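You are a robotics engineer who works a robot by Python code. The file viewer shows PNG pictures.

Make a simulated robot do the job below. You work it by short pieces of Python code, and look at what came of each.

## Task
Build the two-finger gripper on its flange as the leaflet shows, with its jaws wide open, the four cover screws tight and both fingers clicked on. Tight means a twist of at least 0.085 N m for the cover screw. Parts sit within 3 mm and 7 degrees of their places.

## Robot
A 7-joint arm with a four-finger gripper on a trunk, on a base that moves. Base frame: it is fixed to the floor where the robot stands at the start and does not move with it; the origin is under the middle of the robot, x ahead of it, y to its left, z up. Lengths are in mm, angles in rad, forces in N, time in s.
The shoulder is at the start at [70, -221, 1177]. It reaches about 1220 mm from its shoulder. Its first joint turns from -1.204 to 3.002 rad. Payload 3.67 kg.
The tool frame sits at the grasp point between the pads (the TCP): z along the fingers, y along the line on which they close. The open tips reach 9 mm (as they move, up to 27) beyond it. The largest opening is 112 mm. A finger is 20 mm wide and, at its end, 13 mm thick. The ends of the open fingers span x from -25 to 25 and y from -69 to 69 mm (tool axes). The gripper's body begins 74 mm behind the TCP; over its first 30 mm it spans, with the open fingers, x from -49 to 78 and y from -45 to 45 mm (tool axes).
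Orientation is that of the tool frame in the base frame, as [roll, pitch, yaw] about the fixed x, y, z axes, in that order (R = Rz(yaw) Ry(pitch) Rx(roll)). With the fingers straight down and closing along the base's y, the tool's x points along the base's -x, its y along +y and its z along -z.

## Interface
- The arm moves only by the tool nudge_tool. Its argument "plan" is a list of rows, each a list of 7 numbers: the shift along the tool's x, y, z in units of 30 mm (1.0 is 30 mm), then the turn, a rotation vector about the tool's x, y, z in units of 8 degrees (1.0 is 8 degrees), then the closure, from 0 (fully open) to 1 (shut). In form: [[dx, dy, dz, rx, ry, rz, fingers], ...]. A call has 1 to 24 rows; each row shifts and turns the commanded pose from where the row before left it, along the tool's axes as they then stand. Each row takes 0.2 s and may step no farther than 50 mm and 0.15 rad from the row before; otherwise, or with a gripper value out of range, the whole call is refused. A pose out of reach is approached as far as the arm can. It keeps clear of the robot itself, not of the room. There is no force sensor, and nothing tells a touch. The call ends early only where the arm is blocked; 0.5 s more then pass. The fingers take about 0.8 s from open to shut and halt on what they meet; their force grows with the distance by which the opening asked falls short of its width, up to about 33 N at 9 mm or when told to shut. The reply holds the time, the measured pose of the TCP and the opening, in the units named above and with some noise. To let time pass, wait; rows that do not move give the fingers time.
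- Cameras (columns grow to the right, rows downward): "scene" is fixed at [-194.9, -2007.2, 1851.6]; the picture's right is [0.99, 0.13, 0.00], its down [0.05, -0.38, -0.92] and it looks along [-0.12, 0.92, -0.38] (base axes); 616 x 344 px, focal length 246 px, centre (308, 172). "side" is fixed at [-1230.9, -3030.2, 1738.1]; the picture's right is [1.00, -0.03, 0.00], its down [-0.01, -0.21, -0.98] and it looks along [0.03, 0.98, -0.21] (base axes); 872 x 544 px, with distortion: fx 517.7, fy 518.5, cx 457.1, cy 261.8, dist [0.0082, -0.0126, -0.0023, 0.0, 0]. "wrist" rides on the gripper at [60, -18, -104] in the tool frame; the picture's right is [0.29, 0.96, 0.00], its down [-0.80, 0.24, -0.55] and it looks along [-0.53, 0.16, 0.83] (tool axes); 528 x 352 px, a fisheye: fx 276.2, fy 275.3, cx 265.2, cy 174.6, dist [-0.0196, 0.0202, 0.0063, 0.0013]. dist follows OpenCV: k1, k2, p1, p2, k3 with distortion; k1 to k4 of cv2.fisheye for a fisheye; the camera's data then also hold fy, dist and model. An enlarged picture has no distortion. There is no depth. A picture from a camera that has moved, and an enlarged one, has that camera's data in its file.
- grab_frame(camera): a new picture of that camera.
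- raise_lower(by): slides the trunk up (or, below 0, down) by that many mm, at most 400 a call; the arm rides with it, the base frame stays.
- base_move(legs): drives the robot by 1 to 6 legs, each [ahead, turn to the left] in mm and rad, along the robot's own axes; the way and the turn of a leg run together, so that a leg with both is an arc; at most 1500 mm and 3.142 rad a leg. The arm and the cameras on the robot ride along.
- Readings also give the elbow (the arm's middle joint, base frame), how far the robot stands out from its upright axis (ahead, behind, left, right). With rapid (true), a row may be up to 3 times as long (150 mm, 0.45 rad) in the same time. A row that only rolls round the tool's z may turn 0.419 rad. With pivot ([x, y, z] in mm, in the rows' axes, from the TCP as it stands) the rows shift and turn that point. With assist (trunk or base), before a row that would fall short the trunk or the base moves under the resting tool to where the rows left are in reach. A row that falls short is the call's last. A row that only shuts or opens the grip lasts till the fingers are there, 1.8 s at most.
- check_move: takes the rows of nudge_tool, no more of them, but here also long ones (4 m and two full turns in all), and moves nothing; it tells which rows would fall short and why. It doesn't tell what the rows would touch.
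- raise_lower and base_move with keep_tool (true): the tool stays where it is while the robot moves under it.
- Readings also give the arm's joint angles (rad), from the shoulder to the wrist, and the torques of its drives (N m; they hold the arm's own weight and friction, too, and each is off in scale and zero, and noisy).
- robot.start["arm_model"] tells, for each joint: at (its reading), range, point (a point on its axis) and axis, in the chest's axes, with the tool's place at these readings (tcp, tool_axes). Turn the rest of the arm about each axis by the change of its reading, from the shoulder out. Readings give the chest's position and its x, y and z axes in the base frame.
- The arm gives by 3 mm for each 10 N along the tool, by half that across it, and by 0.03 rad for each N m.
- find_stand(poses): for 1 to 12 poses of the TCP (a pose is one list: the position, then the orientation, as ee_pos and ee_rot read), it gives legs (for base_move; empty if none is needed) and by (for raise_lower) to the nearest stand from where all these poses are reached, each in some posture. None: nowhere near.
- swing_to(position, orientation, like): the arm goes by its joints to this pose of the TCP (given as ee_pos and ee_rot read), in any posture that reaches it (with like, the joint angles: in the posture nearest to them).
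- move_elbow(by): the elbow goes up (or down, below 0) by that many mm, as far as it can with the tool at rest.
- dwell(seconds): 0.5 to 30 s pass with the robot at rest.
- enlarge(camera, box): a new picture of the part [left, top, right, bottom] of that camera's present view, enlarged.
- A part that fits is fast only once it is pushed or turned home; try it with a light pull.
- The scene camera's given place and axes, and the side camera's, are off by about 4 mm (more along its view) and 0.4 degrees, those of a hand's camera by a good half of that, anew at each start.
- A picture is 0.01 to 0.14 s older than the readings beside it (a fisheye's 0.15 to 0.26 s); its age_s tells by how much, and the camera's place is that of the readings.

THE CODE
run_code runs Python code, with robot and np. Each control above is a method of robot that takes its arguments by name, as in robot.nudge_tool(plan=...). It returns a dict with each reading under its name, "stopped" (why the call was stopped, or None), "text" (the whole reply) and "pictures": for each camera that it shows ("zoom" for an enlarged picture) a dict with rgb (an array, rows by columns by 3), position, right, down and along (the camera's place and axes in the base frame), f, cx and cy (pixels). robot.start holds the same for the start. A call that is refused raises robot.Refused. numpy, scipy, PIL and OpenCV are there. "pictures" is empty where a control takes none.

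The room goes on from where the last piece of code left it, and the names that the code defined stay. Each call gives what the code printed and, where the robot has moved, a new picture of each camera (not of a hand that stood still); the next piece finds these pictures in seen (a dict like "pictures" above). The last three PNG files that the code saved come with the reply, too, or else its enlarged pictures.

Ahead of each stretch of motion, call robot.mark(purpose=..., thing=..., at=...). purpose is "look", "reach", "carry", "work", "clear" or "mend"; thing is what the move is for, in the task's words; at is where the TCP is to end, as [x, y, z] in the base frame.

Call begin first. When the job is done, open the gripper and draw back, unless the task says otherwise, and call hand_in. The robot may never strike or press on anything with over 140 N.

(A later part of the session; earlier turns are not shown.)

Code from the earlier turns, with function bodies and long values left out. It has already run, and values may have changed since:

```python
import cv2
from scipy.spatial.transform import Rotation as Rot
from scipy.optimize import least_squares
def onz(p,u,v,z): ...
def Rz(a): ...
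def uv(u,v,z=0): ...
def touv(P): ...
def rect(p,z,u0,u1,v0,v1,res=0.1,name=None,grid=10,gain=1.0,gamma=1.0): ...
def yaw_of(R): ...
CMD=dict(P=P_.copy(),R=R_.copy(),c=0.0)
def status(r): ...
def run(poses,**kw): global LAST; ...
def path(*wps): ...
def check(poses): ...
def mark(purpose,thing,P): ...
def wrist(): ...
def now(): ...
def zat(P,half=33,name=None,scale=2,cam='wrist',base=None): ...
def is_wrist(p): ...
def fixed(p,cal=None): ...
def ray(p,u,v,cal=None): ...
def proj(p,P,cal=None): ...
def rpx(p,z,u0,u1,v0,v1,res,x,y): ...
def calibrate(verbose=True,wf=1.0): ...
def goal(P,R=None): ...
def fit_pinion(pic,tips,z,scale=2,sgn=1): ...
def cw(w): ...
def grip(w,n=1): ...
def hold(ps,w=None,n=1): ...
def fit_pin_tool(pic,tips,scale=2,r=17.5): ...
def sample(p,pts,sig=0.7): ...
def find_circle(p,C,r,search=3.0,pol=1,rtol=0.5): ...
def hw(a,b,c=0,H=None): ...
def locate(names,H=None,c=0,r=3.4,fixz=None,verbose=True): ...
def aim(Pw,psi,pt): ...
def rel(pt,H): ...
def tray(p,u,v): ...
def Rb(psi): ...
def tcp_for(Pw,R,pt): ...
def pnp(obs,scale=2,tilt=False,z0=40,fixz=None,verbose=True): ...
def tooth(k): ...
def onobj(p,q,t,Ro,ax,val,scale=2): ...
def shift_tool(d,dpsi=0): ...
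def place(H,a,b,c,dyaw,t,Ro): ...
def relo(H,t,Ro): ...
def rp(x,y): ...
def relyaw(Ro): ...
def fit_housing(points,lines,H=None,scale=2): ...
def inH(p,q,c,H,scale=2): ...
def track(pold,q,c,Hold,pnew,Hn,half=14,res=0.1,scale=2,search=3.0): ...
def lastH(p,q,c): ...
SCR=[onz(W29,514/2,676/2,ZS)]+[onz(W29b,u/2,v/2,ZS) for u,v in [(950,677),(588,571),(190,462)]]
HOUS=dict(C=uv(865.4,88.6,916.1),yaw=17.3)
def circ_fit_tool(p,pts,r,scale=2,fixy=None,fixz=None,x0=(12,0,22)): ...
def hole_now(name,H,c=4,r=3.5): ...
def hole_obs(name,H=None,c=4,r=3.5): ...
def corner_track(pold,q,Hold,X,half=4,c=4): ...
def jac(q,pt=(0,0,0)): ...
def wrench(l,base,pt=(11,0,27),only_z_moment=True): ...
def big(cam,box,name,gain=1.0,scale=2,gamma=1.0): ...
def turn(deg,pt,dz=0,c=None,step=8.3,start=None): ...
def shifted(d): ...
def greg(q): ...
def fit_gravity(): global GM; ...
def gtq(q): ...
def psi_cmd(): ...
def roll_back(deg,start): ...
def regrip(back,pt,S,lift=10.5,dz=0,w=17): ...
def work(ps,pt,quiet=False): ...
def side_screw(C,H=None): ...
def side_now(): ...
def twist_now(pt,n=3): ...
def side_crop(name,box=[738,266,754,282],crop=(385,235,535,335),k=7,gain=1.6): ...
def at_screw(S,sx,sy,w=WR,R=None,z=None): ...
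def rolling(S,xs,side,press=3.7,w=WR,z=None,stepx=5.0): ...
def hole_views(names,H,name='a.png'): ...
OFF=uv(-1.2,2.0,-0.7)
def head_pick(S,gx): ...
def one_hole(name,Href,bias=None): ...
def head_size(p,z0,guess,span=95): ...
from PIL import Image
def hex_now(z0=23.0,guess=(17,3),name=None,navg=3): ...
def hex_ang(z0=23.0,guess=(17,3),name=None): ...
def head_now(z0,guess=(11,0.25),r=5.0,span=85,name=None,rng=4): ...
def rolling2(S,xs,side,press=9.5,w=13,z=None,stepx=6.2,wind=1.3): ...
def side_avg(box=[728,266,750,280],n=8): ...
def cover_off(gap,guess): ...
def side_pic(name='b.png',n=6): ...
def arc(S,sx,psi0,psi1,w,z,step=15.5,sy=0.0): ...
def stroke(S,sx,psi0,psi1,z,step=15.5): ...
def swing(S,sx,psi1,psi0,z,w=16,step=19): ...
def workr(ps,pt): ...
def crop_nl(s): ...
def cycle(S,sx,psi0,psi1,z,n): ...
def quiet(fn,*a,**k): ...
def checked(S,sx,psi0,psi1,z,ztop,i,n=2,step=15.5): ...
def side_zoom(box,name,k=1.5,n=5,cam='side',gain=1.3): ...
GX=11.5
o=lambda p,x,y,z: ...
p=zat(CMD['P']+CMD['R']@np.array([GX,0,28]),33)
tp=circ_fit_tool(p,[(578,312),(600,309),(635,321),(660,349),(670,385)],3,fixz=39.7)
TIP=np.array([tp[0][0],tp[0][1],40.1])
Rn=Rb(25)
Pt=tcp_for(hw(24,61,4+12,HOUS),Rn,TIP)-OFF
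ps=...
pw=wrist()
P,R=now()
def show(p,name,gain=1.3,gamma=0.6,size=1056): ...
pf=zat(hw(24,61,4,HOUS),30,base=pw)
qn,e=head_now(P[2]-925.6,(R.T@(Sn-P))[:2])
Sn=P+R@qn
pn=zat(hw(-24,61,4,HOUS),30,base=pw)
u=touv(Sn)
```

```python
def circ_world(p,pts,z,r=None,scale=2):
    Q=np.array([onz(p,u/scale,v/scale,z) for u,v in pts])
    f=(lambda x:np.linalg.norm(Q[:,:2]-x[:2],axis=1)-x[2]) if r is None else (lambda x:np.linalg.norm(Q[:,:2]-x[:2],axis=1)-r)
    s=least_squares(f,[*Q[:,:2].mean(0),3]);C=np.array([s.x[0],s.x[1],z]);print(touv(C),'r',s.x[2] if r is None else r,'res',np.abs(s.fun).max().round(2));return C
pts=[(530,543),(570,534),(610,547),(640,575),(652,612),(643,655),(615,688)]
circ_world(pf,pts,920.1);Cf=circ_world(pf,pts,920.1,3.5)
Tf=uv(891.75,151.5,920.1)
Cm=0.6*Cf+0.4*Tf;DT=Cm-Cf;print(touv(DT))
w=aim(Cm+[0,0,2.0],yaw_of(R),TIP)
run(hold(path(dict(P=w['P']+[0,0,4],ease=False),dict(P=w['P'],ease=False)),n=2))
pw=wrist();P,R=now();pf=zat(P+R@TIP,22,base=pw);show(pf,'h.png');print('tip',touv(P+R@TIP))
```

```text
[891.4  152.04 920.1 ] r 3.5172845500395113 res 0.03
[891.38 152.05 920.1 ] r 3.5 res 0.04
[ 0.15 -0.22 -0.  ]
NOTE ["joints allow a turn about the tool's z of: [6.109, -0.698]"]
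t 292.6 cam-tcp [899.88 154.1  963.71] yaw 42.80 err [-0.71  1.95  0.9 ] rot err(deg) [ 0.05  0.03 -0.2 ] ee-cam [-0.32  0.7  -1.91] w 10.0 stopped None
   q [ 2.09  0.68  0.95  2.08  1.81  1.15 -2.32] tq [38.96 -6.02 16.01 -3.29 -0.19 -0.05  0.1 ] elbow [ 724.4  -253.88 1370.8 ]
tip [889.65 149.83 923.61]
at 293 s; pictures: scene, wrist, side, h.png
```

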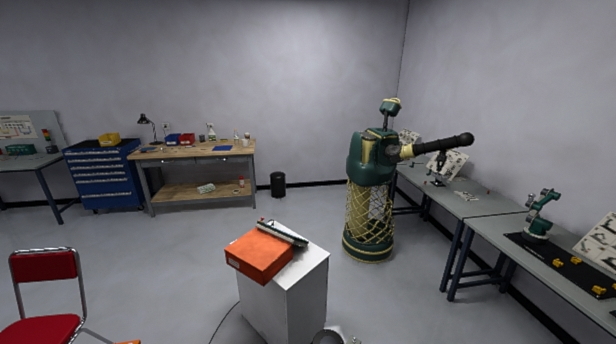

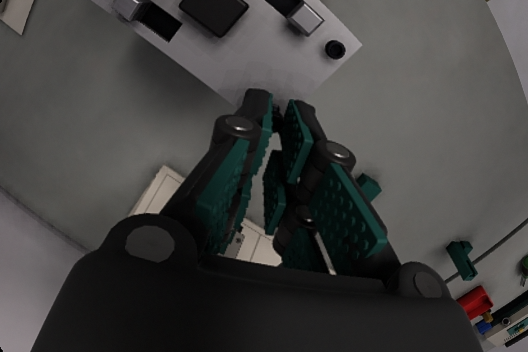

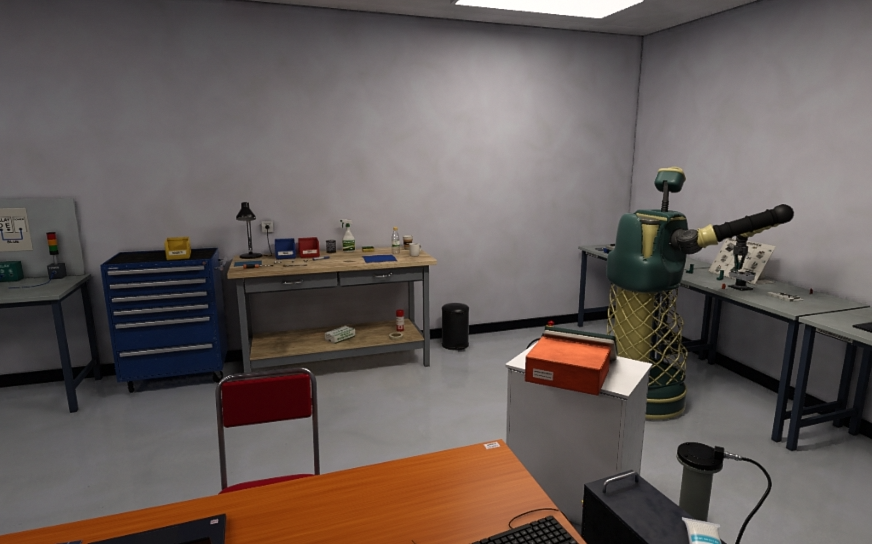

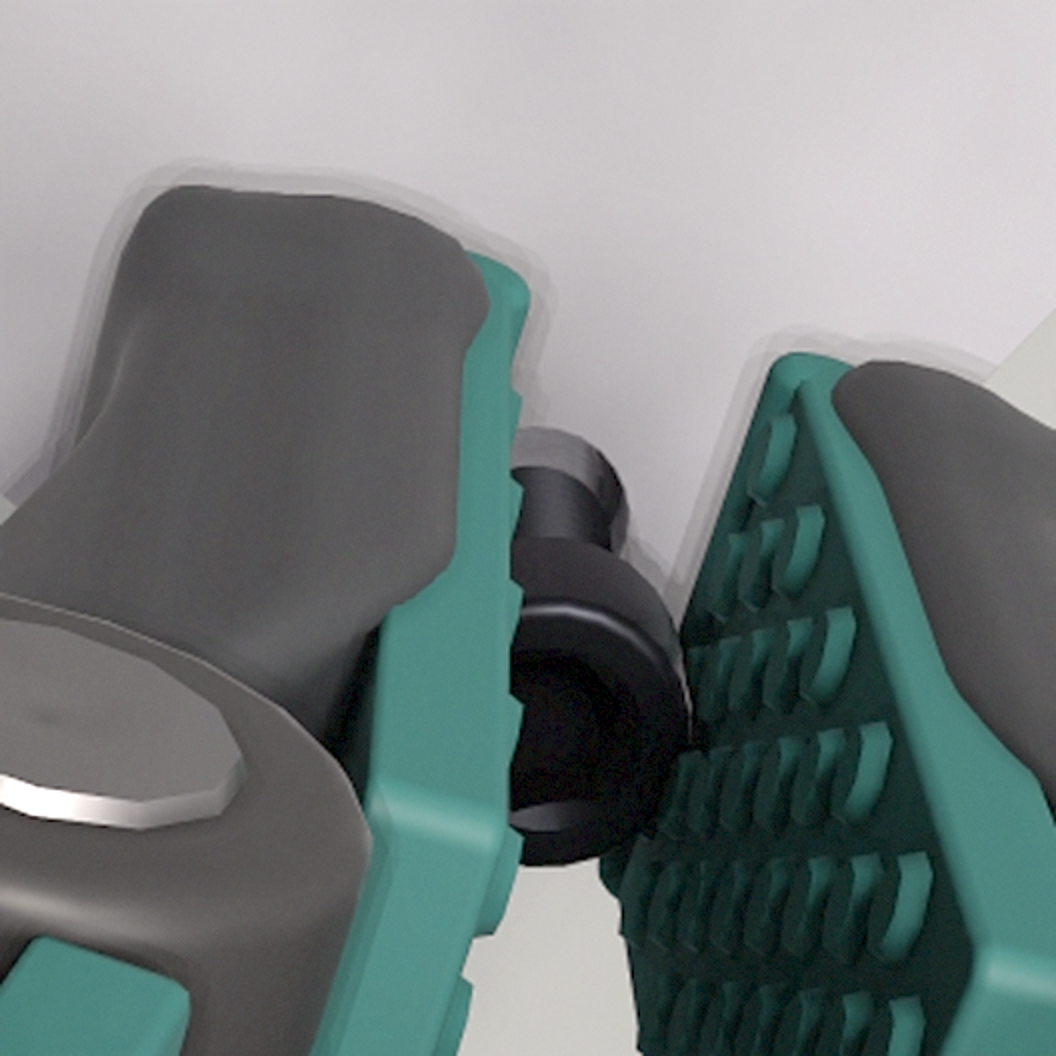

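```python
T=P+R@TIP
Cf=circ_world(pf,[(520,430),(548,427),(585,440),(615,470),(629,508),(624,543)],T[2]-2.7,3.5)
d=Cf+DT-T;d[2]=0;print(touv(d))
P0=CMD['P']+d
ps=[(np.r_[P0[:2],z],CMD['R'],1.0) for z in (CMD['P'][2]-0.3,CMD['P'][2]-2.5,957.5,955,953.3)]
work(hold(ps),TIP)
s=side_pic()
```

```text
[889.44 150.14 920.91] r 3.5 res 0.05
[-0.06  0.1   0.  ]
NOTE ["joints allow a turn about the tool's z of: [6.109, -0.698]"]
t 293.9 cam-tcp [901.03 153.47 953.55] yaw 42.78 err [0.51 1.23 0.25] rot err(deg) [ 0.11 -0.09 -0.22] ee-cam [-1.28  0.95 -0.75] w 10.0 stopped None
   q [ 2.08  0.67  0.94  2.08  1.8   1.14 -2.32] tq [38.91 -5.69 15.84 -3.13 -0.21 -0.02  0.13] elbow [ 731.79 -252.81 1371.4 ]
   force [ 0.17 -0.17  0.58] twist 0.029
at 294 s; pictures: scene, wrist, side, b.png
```

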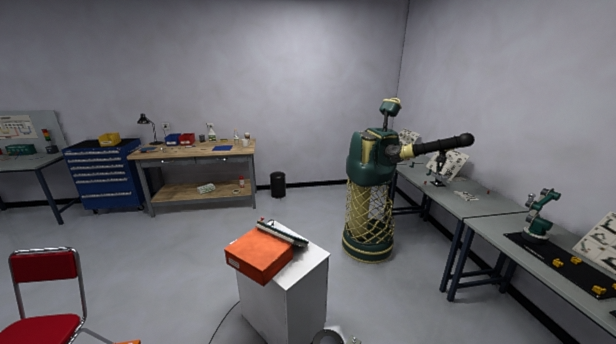

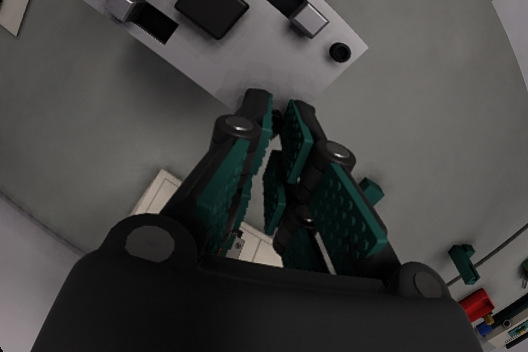

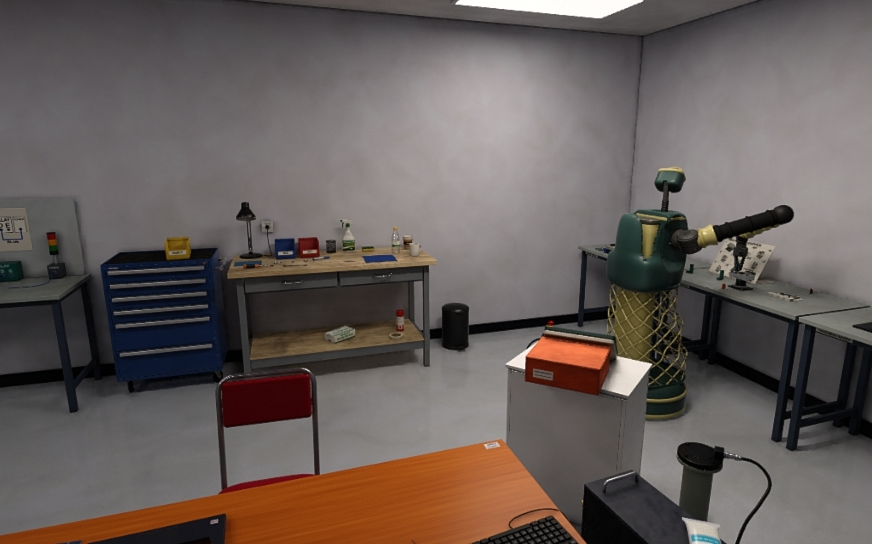

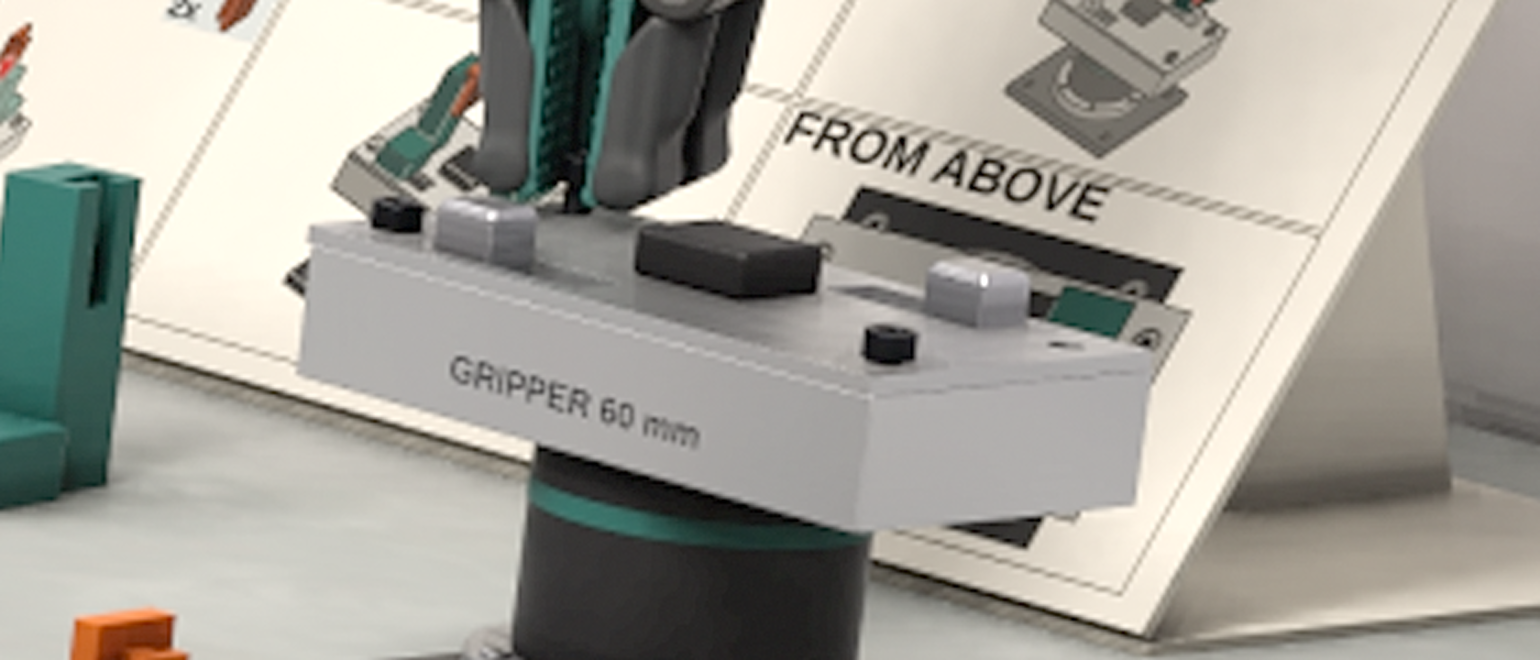

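```python
mark('work','third cover screw',CMD['P']+[0,0,-3])
F,M=quiet(work,hold([shifted(np.array([0,0,-2.0]))]),TIP)
SX=10.8
S4=CMD['P']+CMD['R']@np.array([SX,0.27,25]);print(S4,touv(S4))
def arcz(S,sx,psi0,psi1,w,z0,z1,step=17):
    n=int(np.ceil(abs(psi1-psi0)/step+0.8));wt=np.ones(n);wt[0]=wt[-1]=0.6;s=np.cumsum(wt)/wt.sum()
    return [at_screw(S,sx,0,w,R=Rb(psi0+(psi1-psi0)*t),z=z0+(z1-z0)*t) for t in s]
print(np.degrees(Rot.from_matrix(CMD['R']@Rb(25).T).as_rotvec()))
if F[2]<-1.5:
    quiet(workr,hold(arcz(S4,SX,25,-265,0,951.3,951.2)),(SX,0.27,25));twist_now((SX,0.27,25),1)
s=side_pic()
```

```text
t 294.5 cam-tcp [900.76 153.32 951.07] yaw 42.88 err [ 0.23  1.07 -0.23] rot err(deg) [ 0.08 -0.01 -0.12] ee-cam [-0.71  0.69  0.13] w 10.0 stopped None
   force [-2.08 -0.47 -0.11] twist 0.002
[801.32 415.9  926.3 ] [890.62 147.93 926.3 ]
[0. 0. 0.]
at 295 s; pictures: scene, wrist, side, b.png
```

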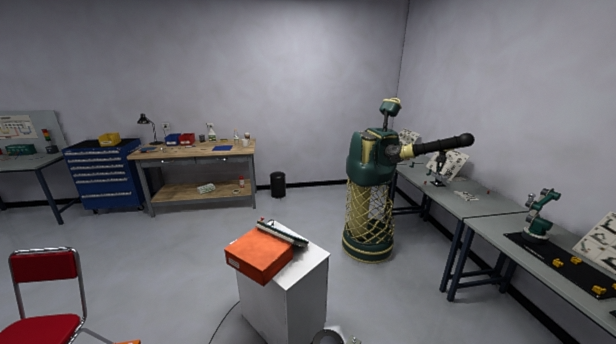

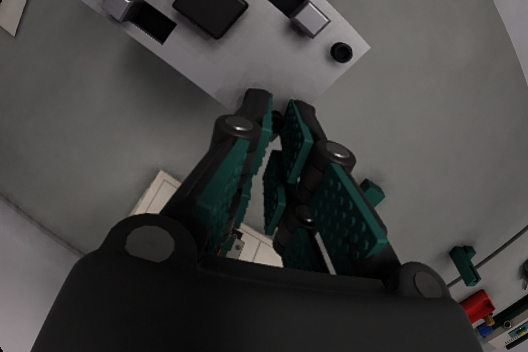

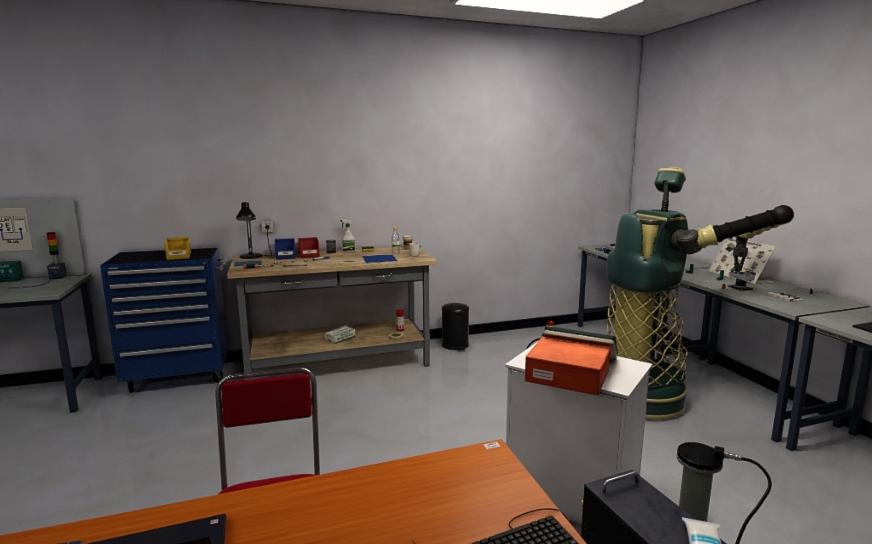

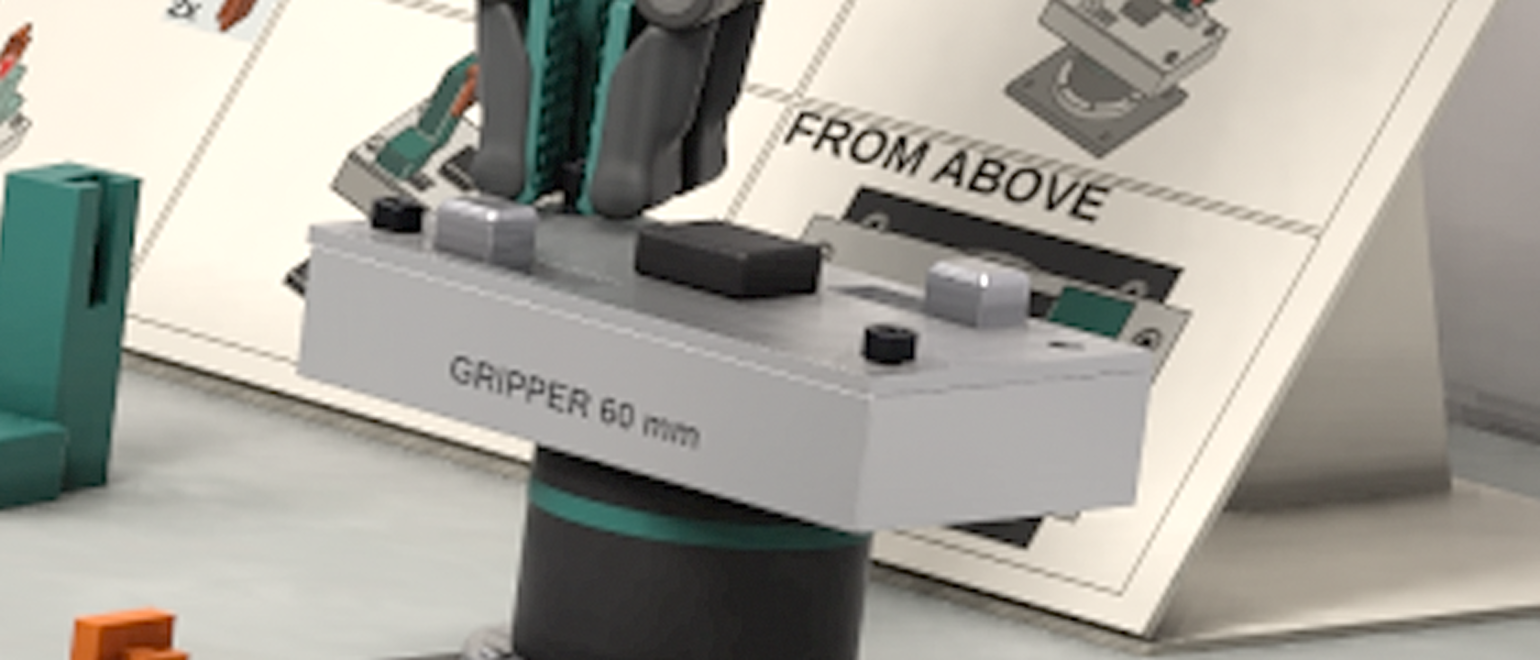

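```python
F,M=quiet(work,hold([shifted(np.array([0,0,-1.3])+uv(0.6,0.1,0))]),TIP)
twist_now(TIP,1)
s=side_avg()
def crop_fl(s): return cv2.resize(np.clip((s[205:260,380:445]/255)**0.6*255*1.3,0,255).astype(np.uint8),None,fx=10,fy=10,interpolation=cv2.INTER_CUBIC)
Image.fromarray(crop_fl(s)).save('b.png');s_f0=s
```

```text
t 295.0 cam-tcp [900.71 153.32 951.05] yaw 42.85 err [-0.42  0.98  1.05] rot err(deg) [ 0.1   0.03 -0.15] ee-cam [-0.57  0.66  0.15] w 10.0 stopped None
   force [-0.25 -0.53 -2.33] twist 0.034
force [-0.38 -0.48 -2.43] twist [-0.02]
at 296 s; pictures: scene, wrist, side, b.png
```

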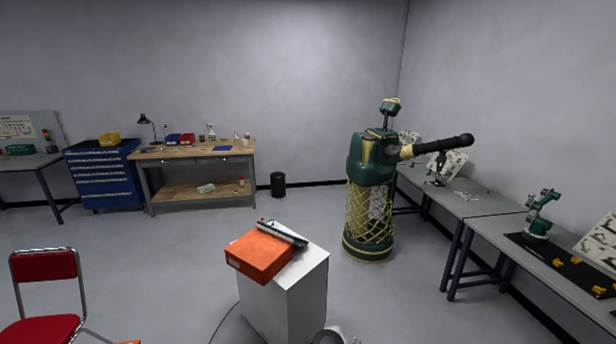

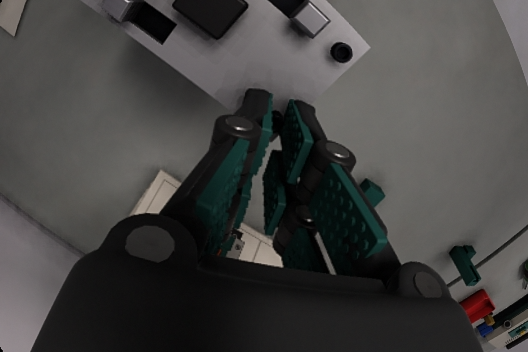

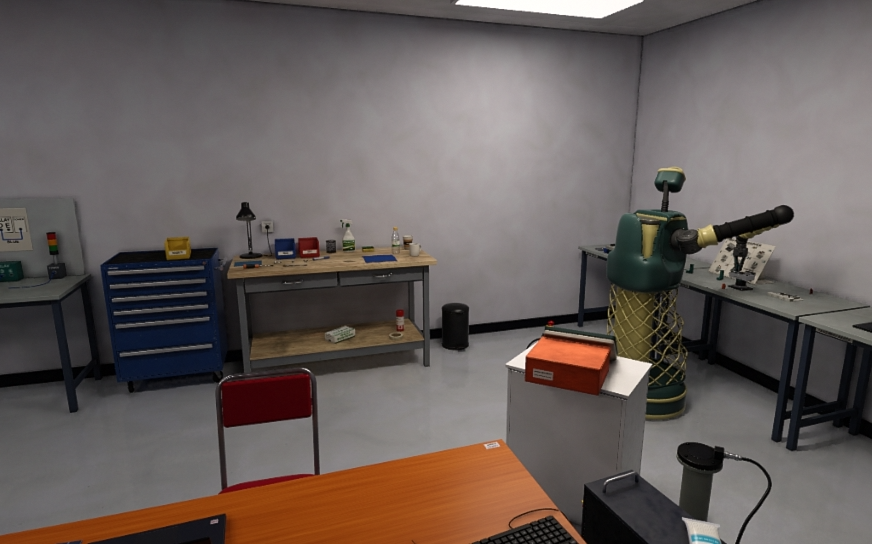

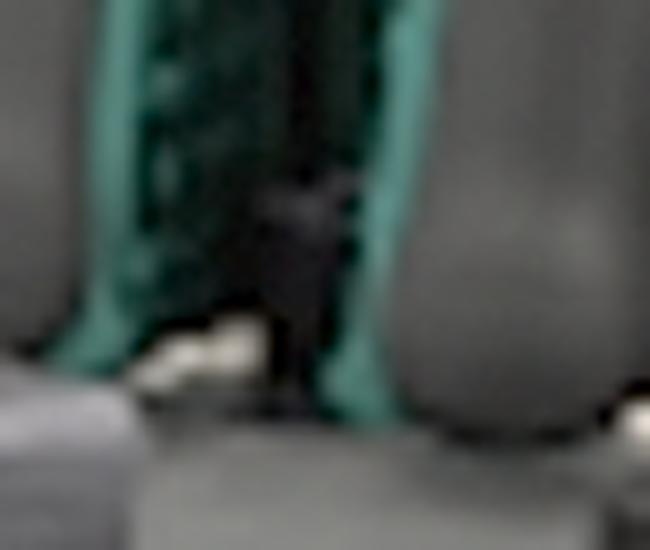

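```python
S4=CMD['P']+CMD['R']@np.array([SX,0.27,25]);PF=(SX,0.27,25)
quiet(workr,hold(arcz(S4,SX,25,-265,0,950.0,949.8)),PF);twist_now(PF,1)
s=side_pic()
```

```text
t 299.5 cam-tcp [889.41 160.68 949.27] yaw 112.79 err [-1.14  1.87 -0.53] rot err(deg) [-0.18  0.13 -0.21] ee-cam [-0.21  0.74  0.73] w 10.0 stopped None
   force [ 4.05 -0.51  3.01] twist -0.044
force [ 3.62 -0.79  3.82] twist [-0.]
at 300 s; pictures: scene, wrist, side, b.png
```

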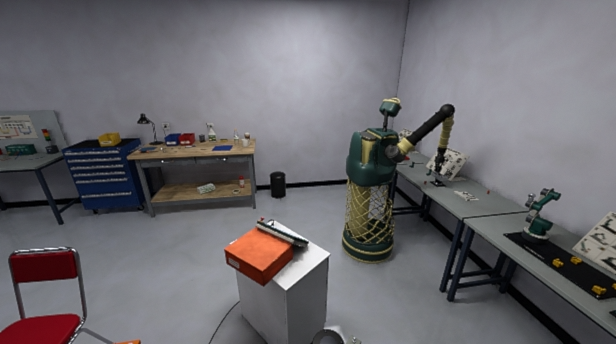

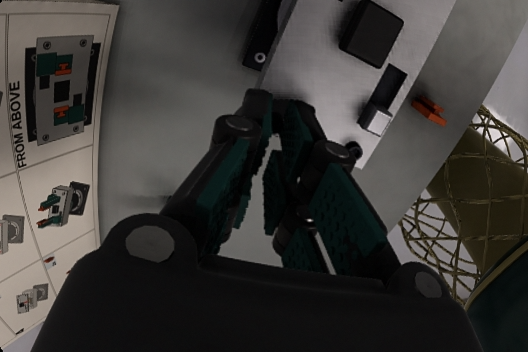

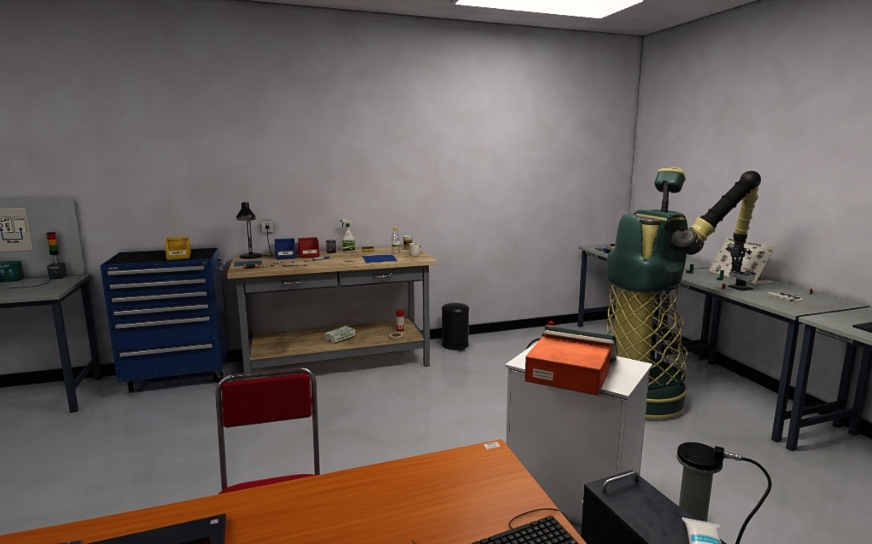

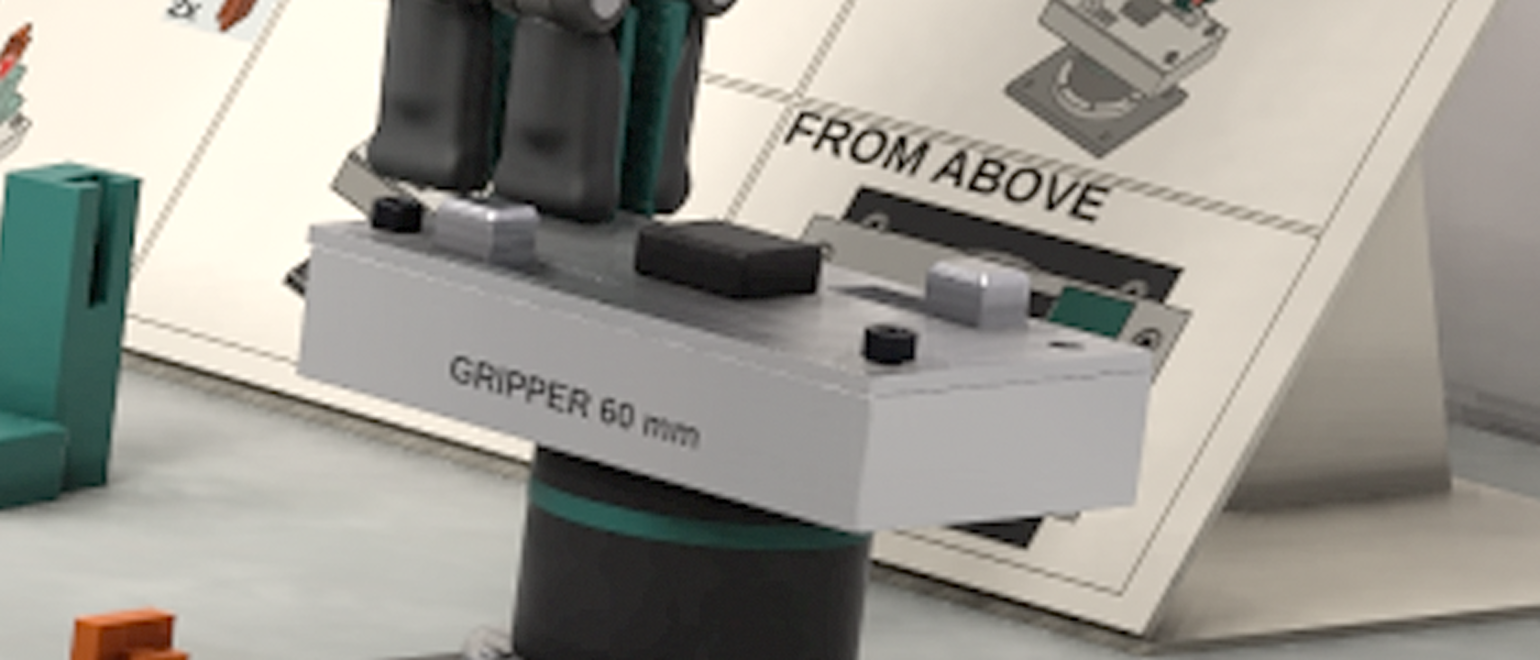

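```python
def swing_long(S,sx,psi1,psi0,z,w=16.5,lift=4.5,step=23):
    ps=arcz(S,sx,psi1,psi0,w,z,z,step);n=len(ps)
    for i,p_ in enumerate(ps): p_[0][2]+=lift*min(1,(i+1)/2.,(n-1-i)/3.)
    return [at_screw(S,sx,0,w,R=Rb(psi1),z=CMD['P'][2])]+hold(ps)
quiet(workr,hold(swing_long(S4,SX,-265,42,949.9)),PF)
P,R=now();a=hex_ang(z0=P[2]-927.8,guess=(SX,0.3),name='h0.png')
s_f1=side_avg();Image.fromarray(np.hstack([crop_fl(s_f0),crop_fl(s_f1)])).save('b.png')
```

```text
t 303.9 cam-tcp [899.46 155.43 948.78] yaw 60.04 err [ 0.03  0.37 -1.12] rot err(deg) [0.02 0.26 0.04] ee-cam [0.34 1.4  0.82] w 16.2 stopped None
   force [-0.17  0.2   0.66] twist -0.022
head (tool) [11.32  1.77 20.98] fit 0.088
hex tool 8.1  world(cw) 8.1  strength 0.044
at 304 s; pictures: scene, wrist, side, h0.png, b.png
```

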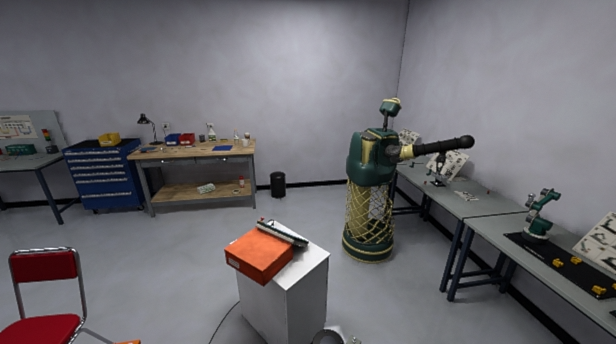

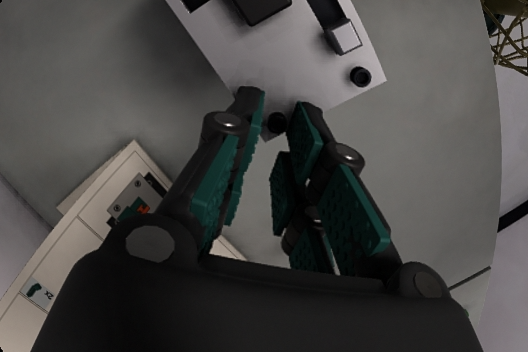

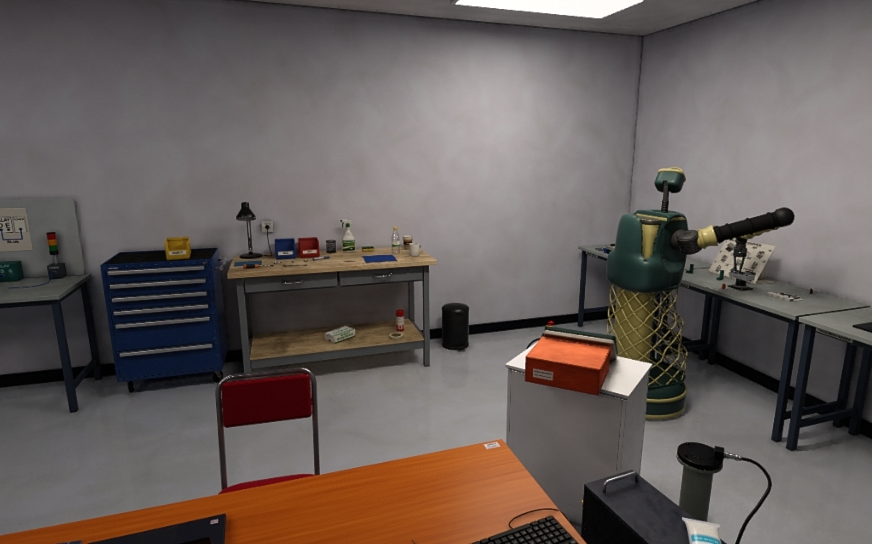

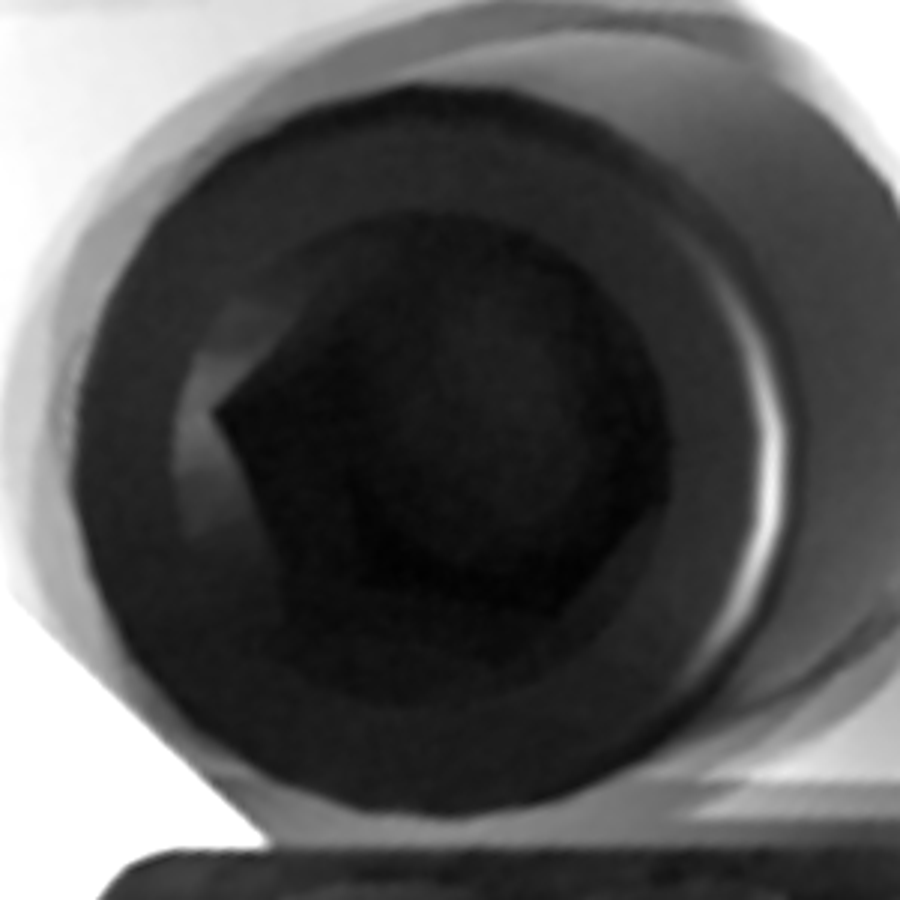

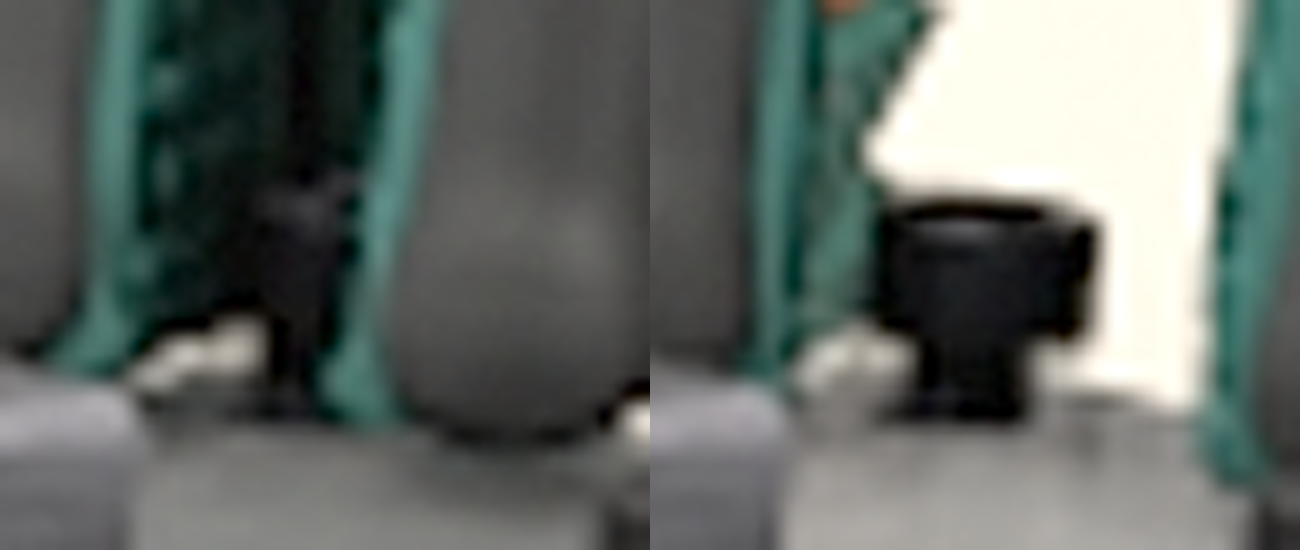

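```python
S4=S4+CMD['R']@np.array([0.3,1.3,0])
def long_stroke(S,sx,psi0,psi1,z):
    return [at_screw(S,sx,0,16.5,R=Rb(psi0),z=z),at_screw(S,sx,0,0,R=Rb(psi0),z=z)]+hold(arcz(S,sx,psi0,psi1,0,z,z-0.6))
ZW=951.3
for i in range(3):
    ps=long_stroke(S4,SX,42,-240,ZW)
    if i: ps=ps[1:]
    quiet(workr,ps,PF)
    quiet(workr,hold(swing_long(S4,SX,-240,42,ZW,lift=3.5)) ,PF)
    P,R=now();q,e=head_now(P[2]-(927.3-0.8*i),(SX,0.3));S4=S4+0.7*CMD['R']@np.array([q[0]-SX,q[1]-0.27,0])
s_f2=side_avg();Image.fromarray(np.hstack([crop_fl(s_f1),crop_fl(s_f2)])).save('b.png')
```

```text
t 308.5 cam-tcp [885.18 159.73 950.99] yaw 137.60 err [0.21 1.45 0.29] rot err(deg) [-0.02  0.51 -0.4 ] ee-cam [-2.13 -0.1  -0.29] w 9.7 stopped None
   force [0.84 1.83 5.88] twist 0.014
t 312.2 cam-tcp [898.17 156.17 950.81] yaw 59.86 err [-0.17  0.35 -0.49] rot err(deg) [ 0.04  0.22 -0.14] ee-cam [-0.31  1.81  1.29] w 16.3 stopped None
   force [-0.19  0.3   0.94] twist 0.006
head (tool) [10.    0.11 23.51] fit 0.055
t 316.6 cam-tcp [884.95 158.78 950.71] yaw 137.78 err [-0.5   0.21  0.01] rot err(deg) [-0.06  0.19 -0.22] ee-cam [-0.92  0.64  0.79] w 10.0 stopped None
   force [5.24 0.05 4.85] twist -0.025
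t 320.6 cam-tcp [899.65 155.72 951.47] yaw 59.86 err [ 0.83 -0.39  0.17] rot err(deg) [ 0.02  0.09 -0.14] ee-cam [0.19 0.25 1.43] w 16.3 stopped None
   force [0.01 0.18 0.56] twist 0.031
head (tool) [11.97  1.02 24.97] fit 0.049
t 325.1 cam-tcp [884.46 158.94 951.28] yaw 137.31 err [-0.03  0.53  0.58] rot err(deg) [ 0.17  0.31 -0.69] ee-cam [-0.21 -0.12  0.32] w 9.1 stopped None
   force [2.38 0.79 2.48] twist -0.050
t 328.8 cam-tcp [897.9  156.77 953.73] yaw 59.66 err [0.03 0.82 2.43] rot err(deg) [ 0.08 -0.1  -0.34] ee-cam [ 0.29 -0.06 -0.43] w 16.8 stopped None
   force [-0.29  0.12  0.82] twist -0.012
head (tool) [ 9.99  0.08 28.03] fit 0.032
at 329 s; pictures: scene, wrist, side, b.png
```

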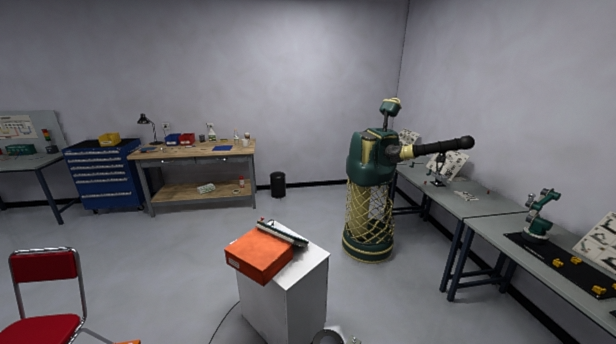

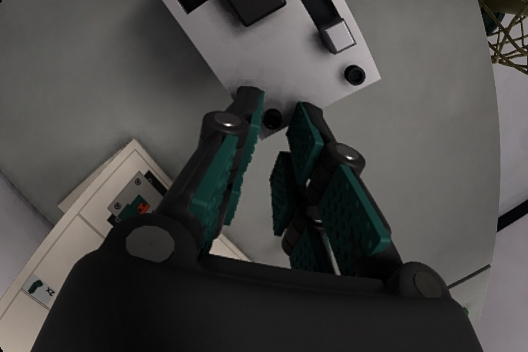

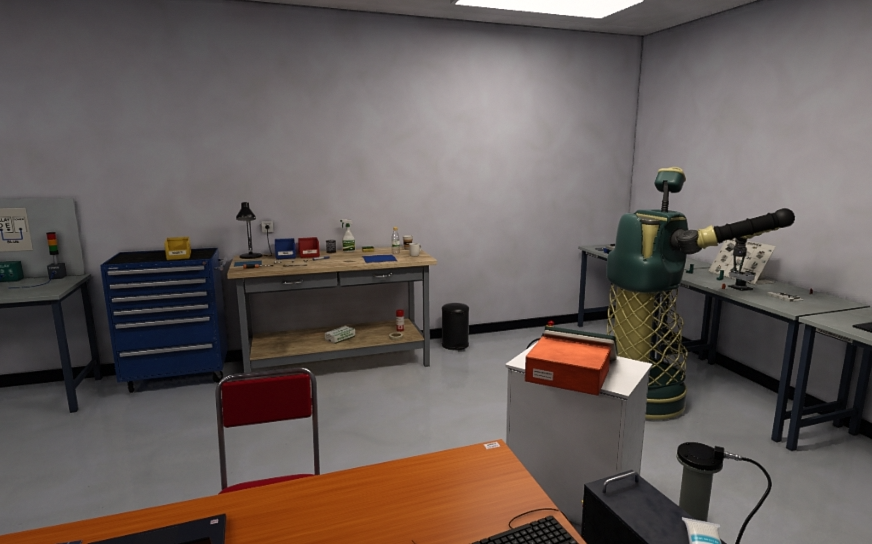

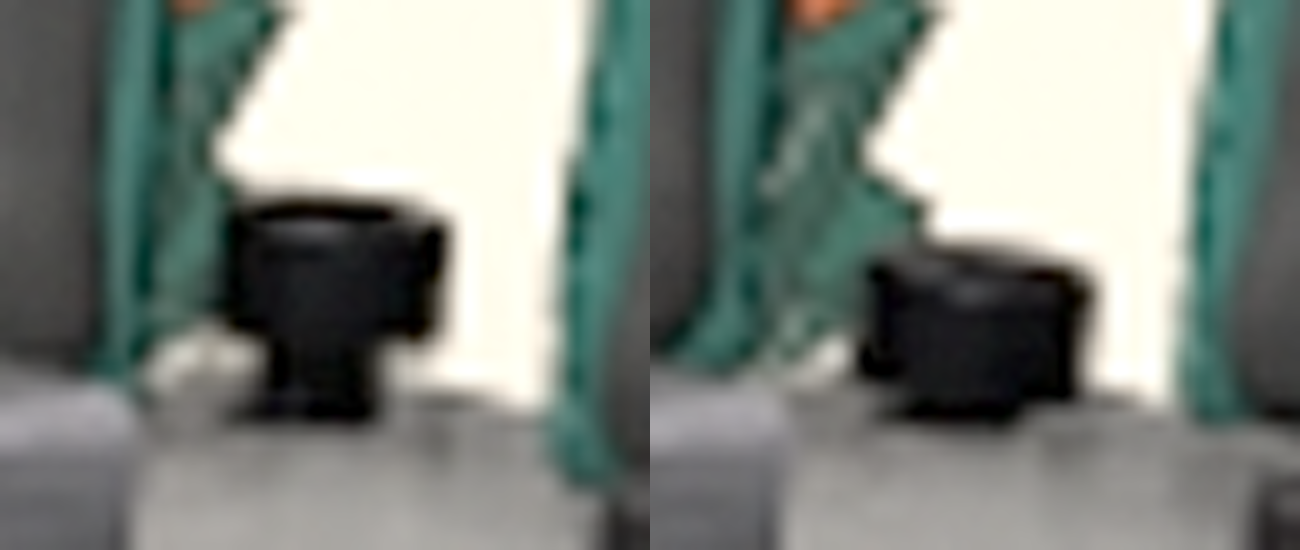

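```python
quiet(workr,long_stroke(S4,SX,42,-240,950.0),PF);twist_now(PF,1)
mark('clear','third cover screw',CMD['P']+[0,0,16])
z=CMD['P'][2]
quiet(run,[at_screw(S4,SX,0,18,z=z+0.3),at_screw(S4,SX,0,19,z=z+7),at_screw(S4,SX,0,20,z=z+19)])
s_f3=side_pic()
```

```text
t 333.4 cam-tcp [885.   159.08 951.3 ] yaw 137.30 err [-0.01  0.39  1.9 ] rot err(deg) [-0.14  0.26 -0.7 ] ee-cam [-0.45 -0.67  0.7 ] w 8.7 stopped None
   force [4.51 1.11 4.48] twist -0.042
force [4.75 0.62 4.43] twist [0.02]
t 335.6 cam-tcp [885.89 160.51 971.68] yaw 137.26 err [0.88 1.82 3.28] rot err(deg) [-0.11  0.2  -0.74] ee-cam [ 0.06  0.6  -0.28] w 20.2 stopped None
at 336 s; pictures: scene, wrist, side, b.png
```

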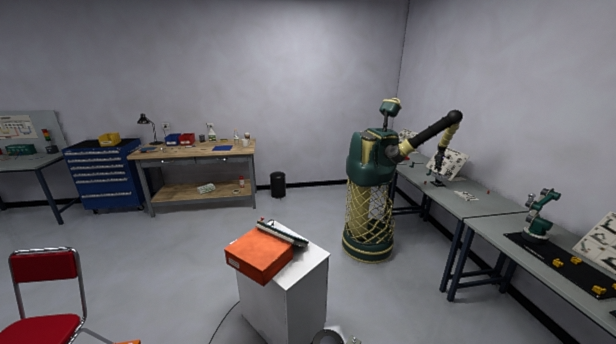

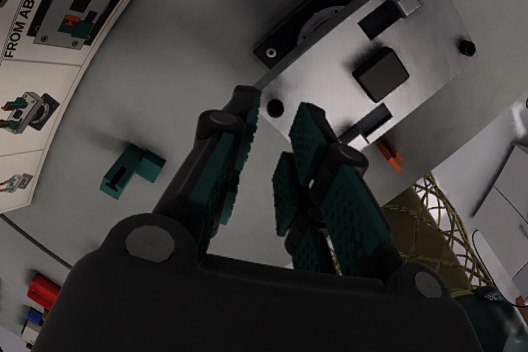

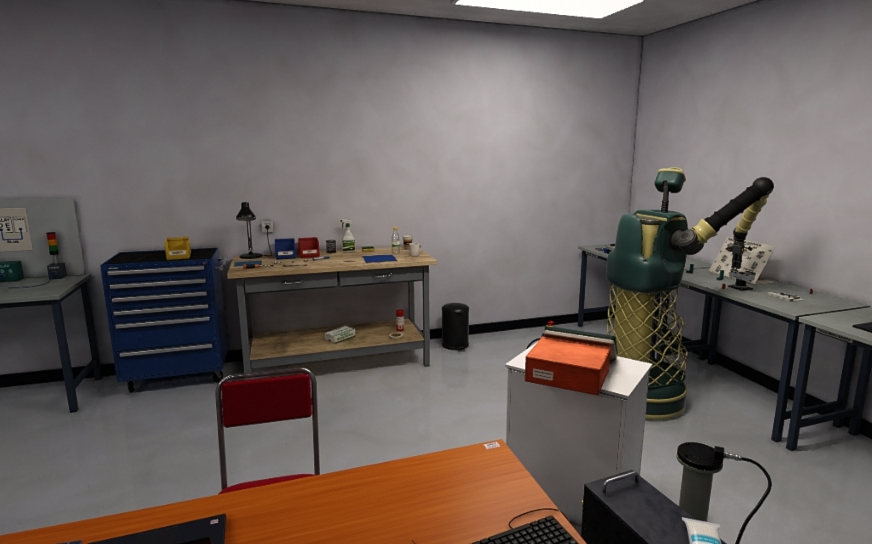

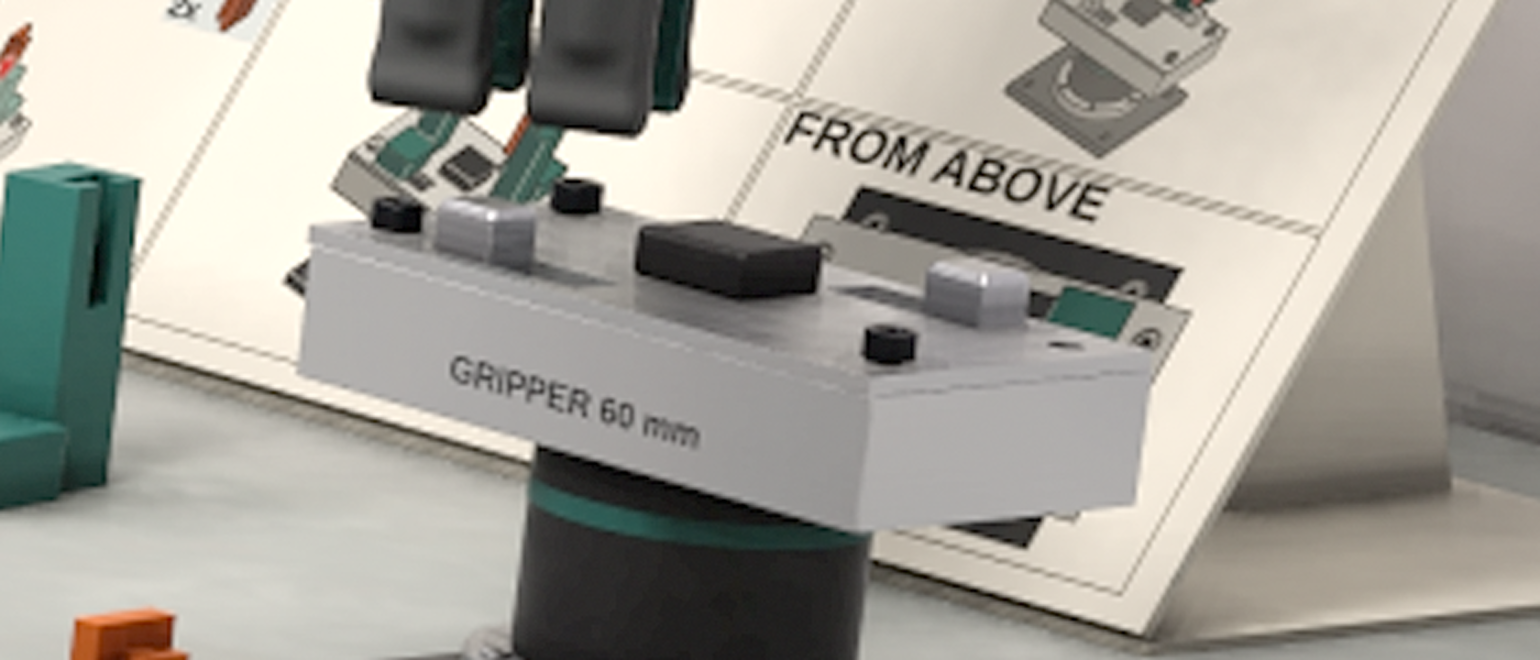

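```python
CMD['P']=CMD['P']+uv(2.0,-0.2,3.0);CMD['R']=Rz(-0.6)@CMD['R']
SCR3=np.array(SCR[3])+uv(0.3,1.5,0)
Rp=Rb(-135);GX=20.3
Pg=SCR3-Rp@np.array([GX,0.27,0])-OFF;Pg[2]=869.0;Ph=Pg+[0,0,19]
mark('reach','fourth cover screw',Pg)
ps=path(dict(P=uv(885,90,988),R=Rb(-222),c=cw(20),ease=False),dict(P=uv(885,-50,978),R=Rb(-188),ease=False),dict(P=Ph+uv(0,25,25),R=Rb(-141),ease=False),dict(P=Ph,R=Rp,step=20,ease=False))
print(len(ps));check(ps)
run(hold(ps,n=2))
q,e=head_pick(SCR3,GX)
pw=wrist();Image.fromarray(np.clip((pw['rgb']/255.)**0.7*300,0,255).astype(np.uint8)).resize((1056,704),Image.BICUBIC).save('w.png')
```

```text
16
every row is in reach
NOTE ["joints allow a turn about the tool's z of: [4.014, -2.618]"]
t 339.5 cam-tcp [ 889.02 -258.95  887.6 ] yaw -117.00 err [ 0.46  0.3  -0.4 ] rot err(deg) [-0.16  0.09  0.  ] ee-cam [-0.73 -0.86 -0.2 ] w 20.2 stopped None
   q [ 2.54  1.22  0.26  1.94  1.72  1.12 -0.27] tq [ 25.25 -29.2   16.7   -2.26  -0.23   0.05   0.15] elbow [ 495.56 -443.65 1312.6 ]
head (tool) [21.39 -3.13 41.8 ] fit 0.049
at 340 s; pictures: scene, wrist, side, w.png
```

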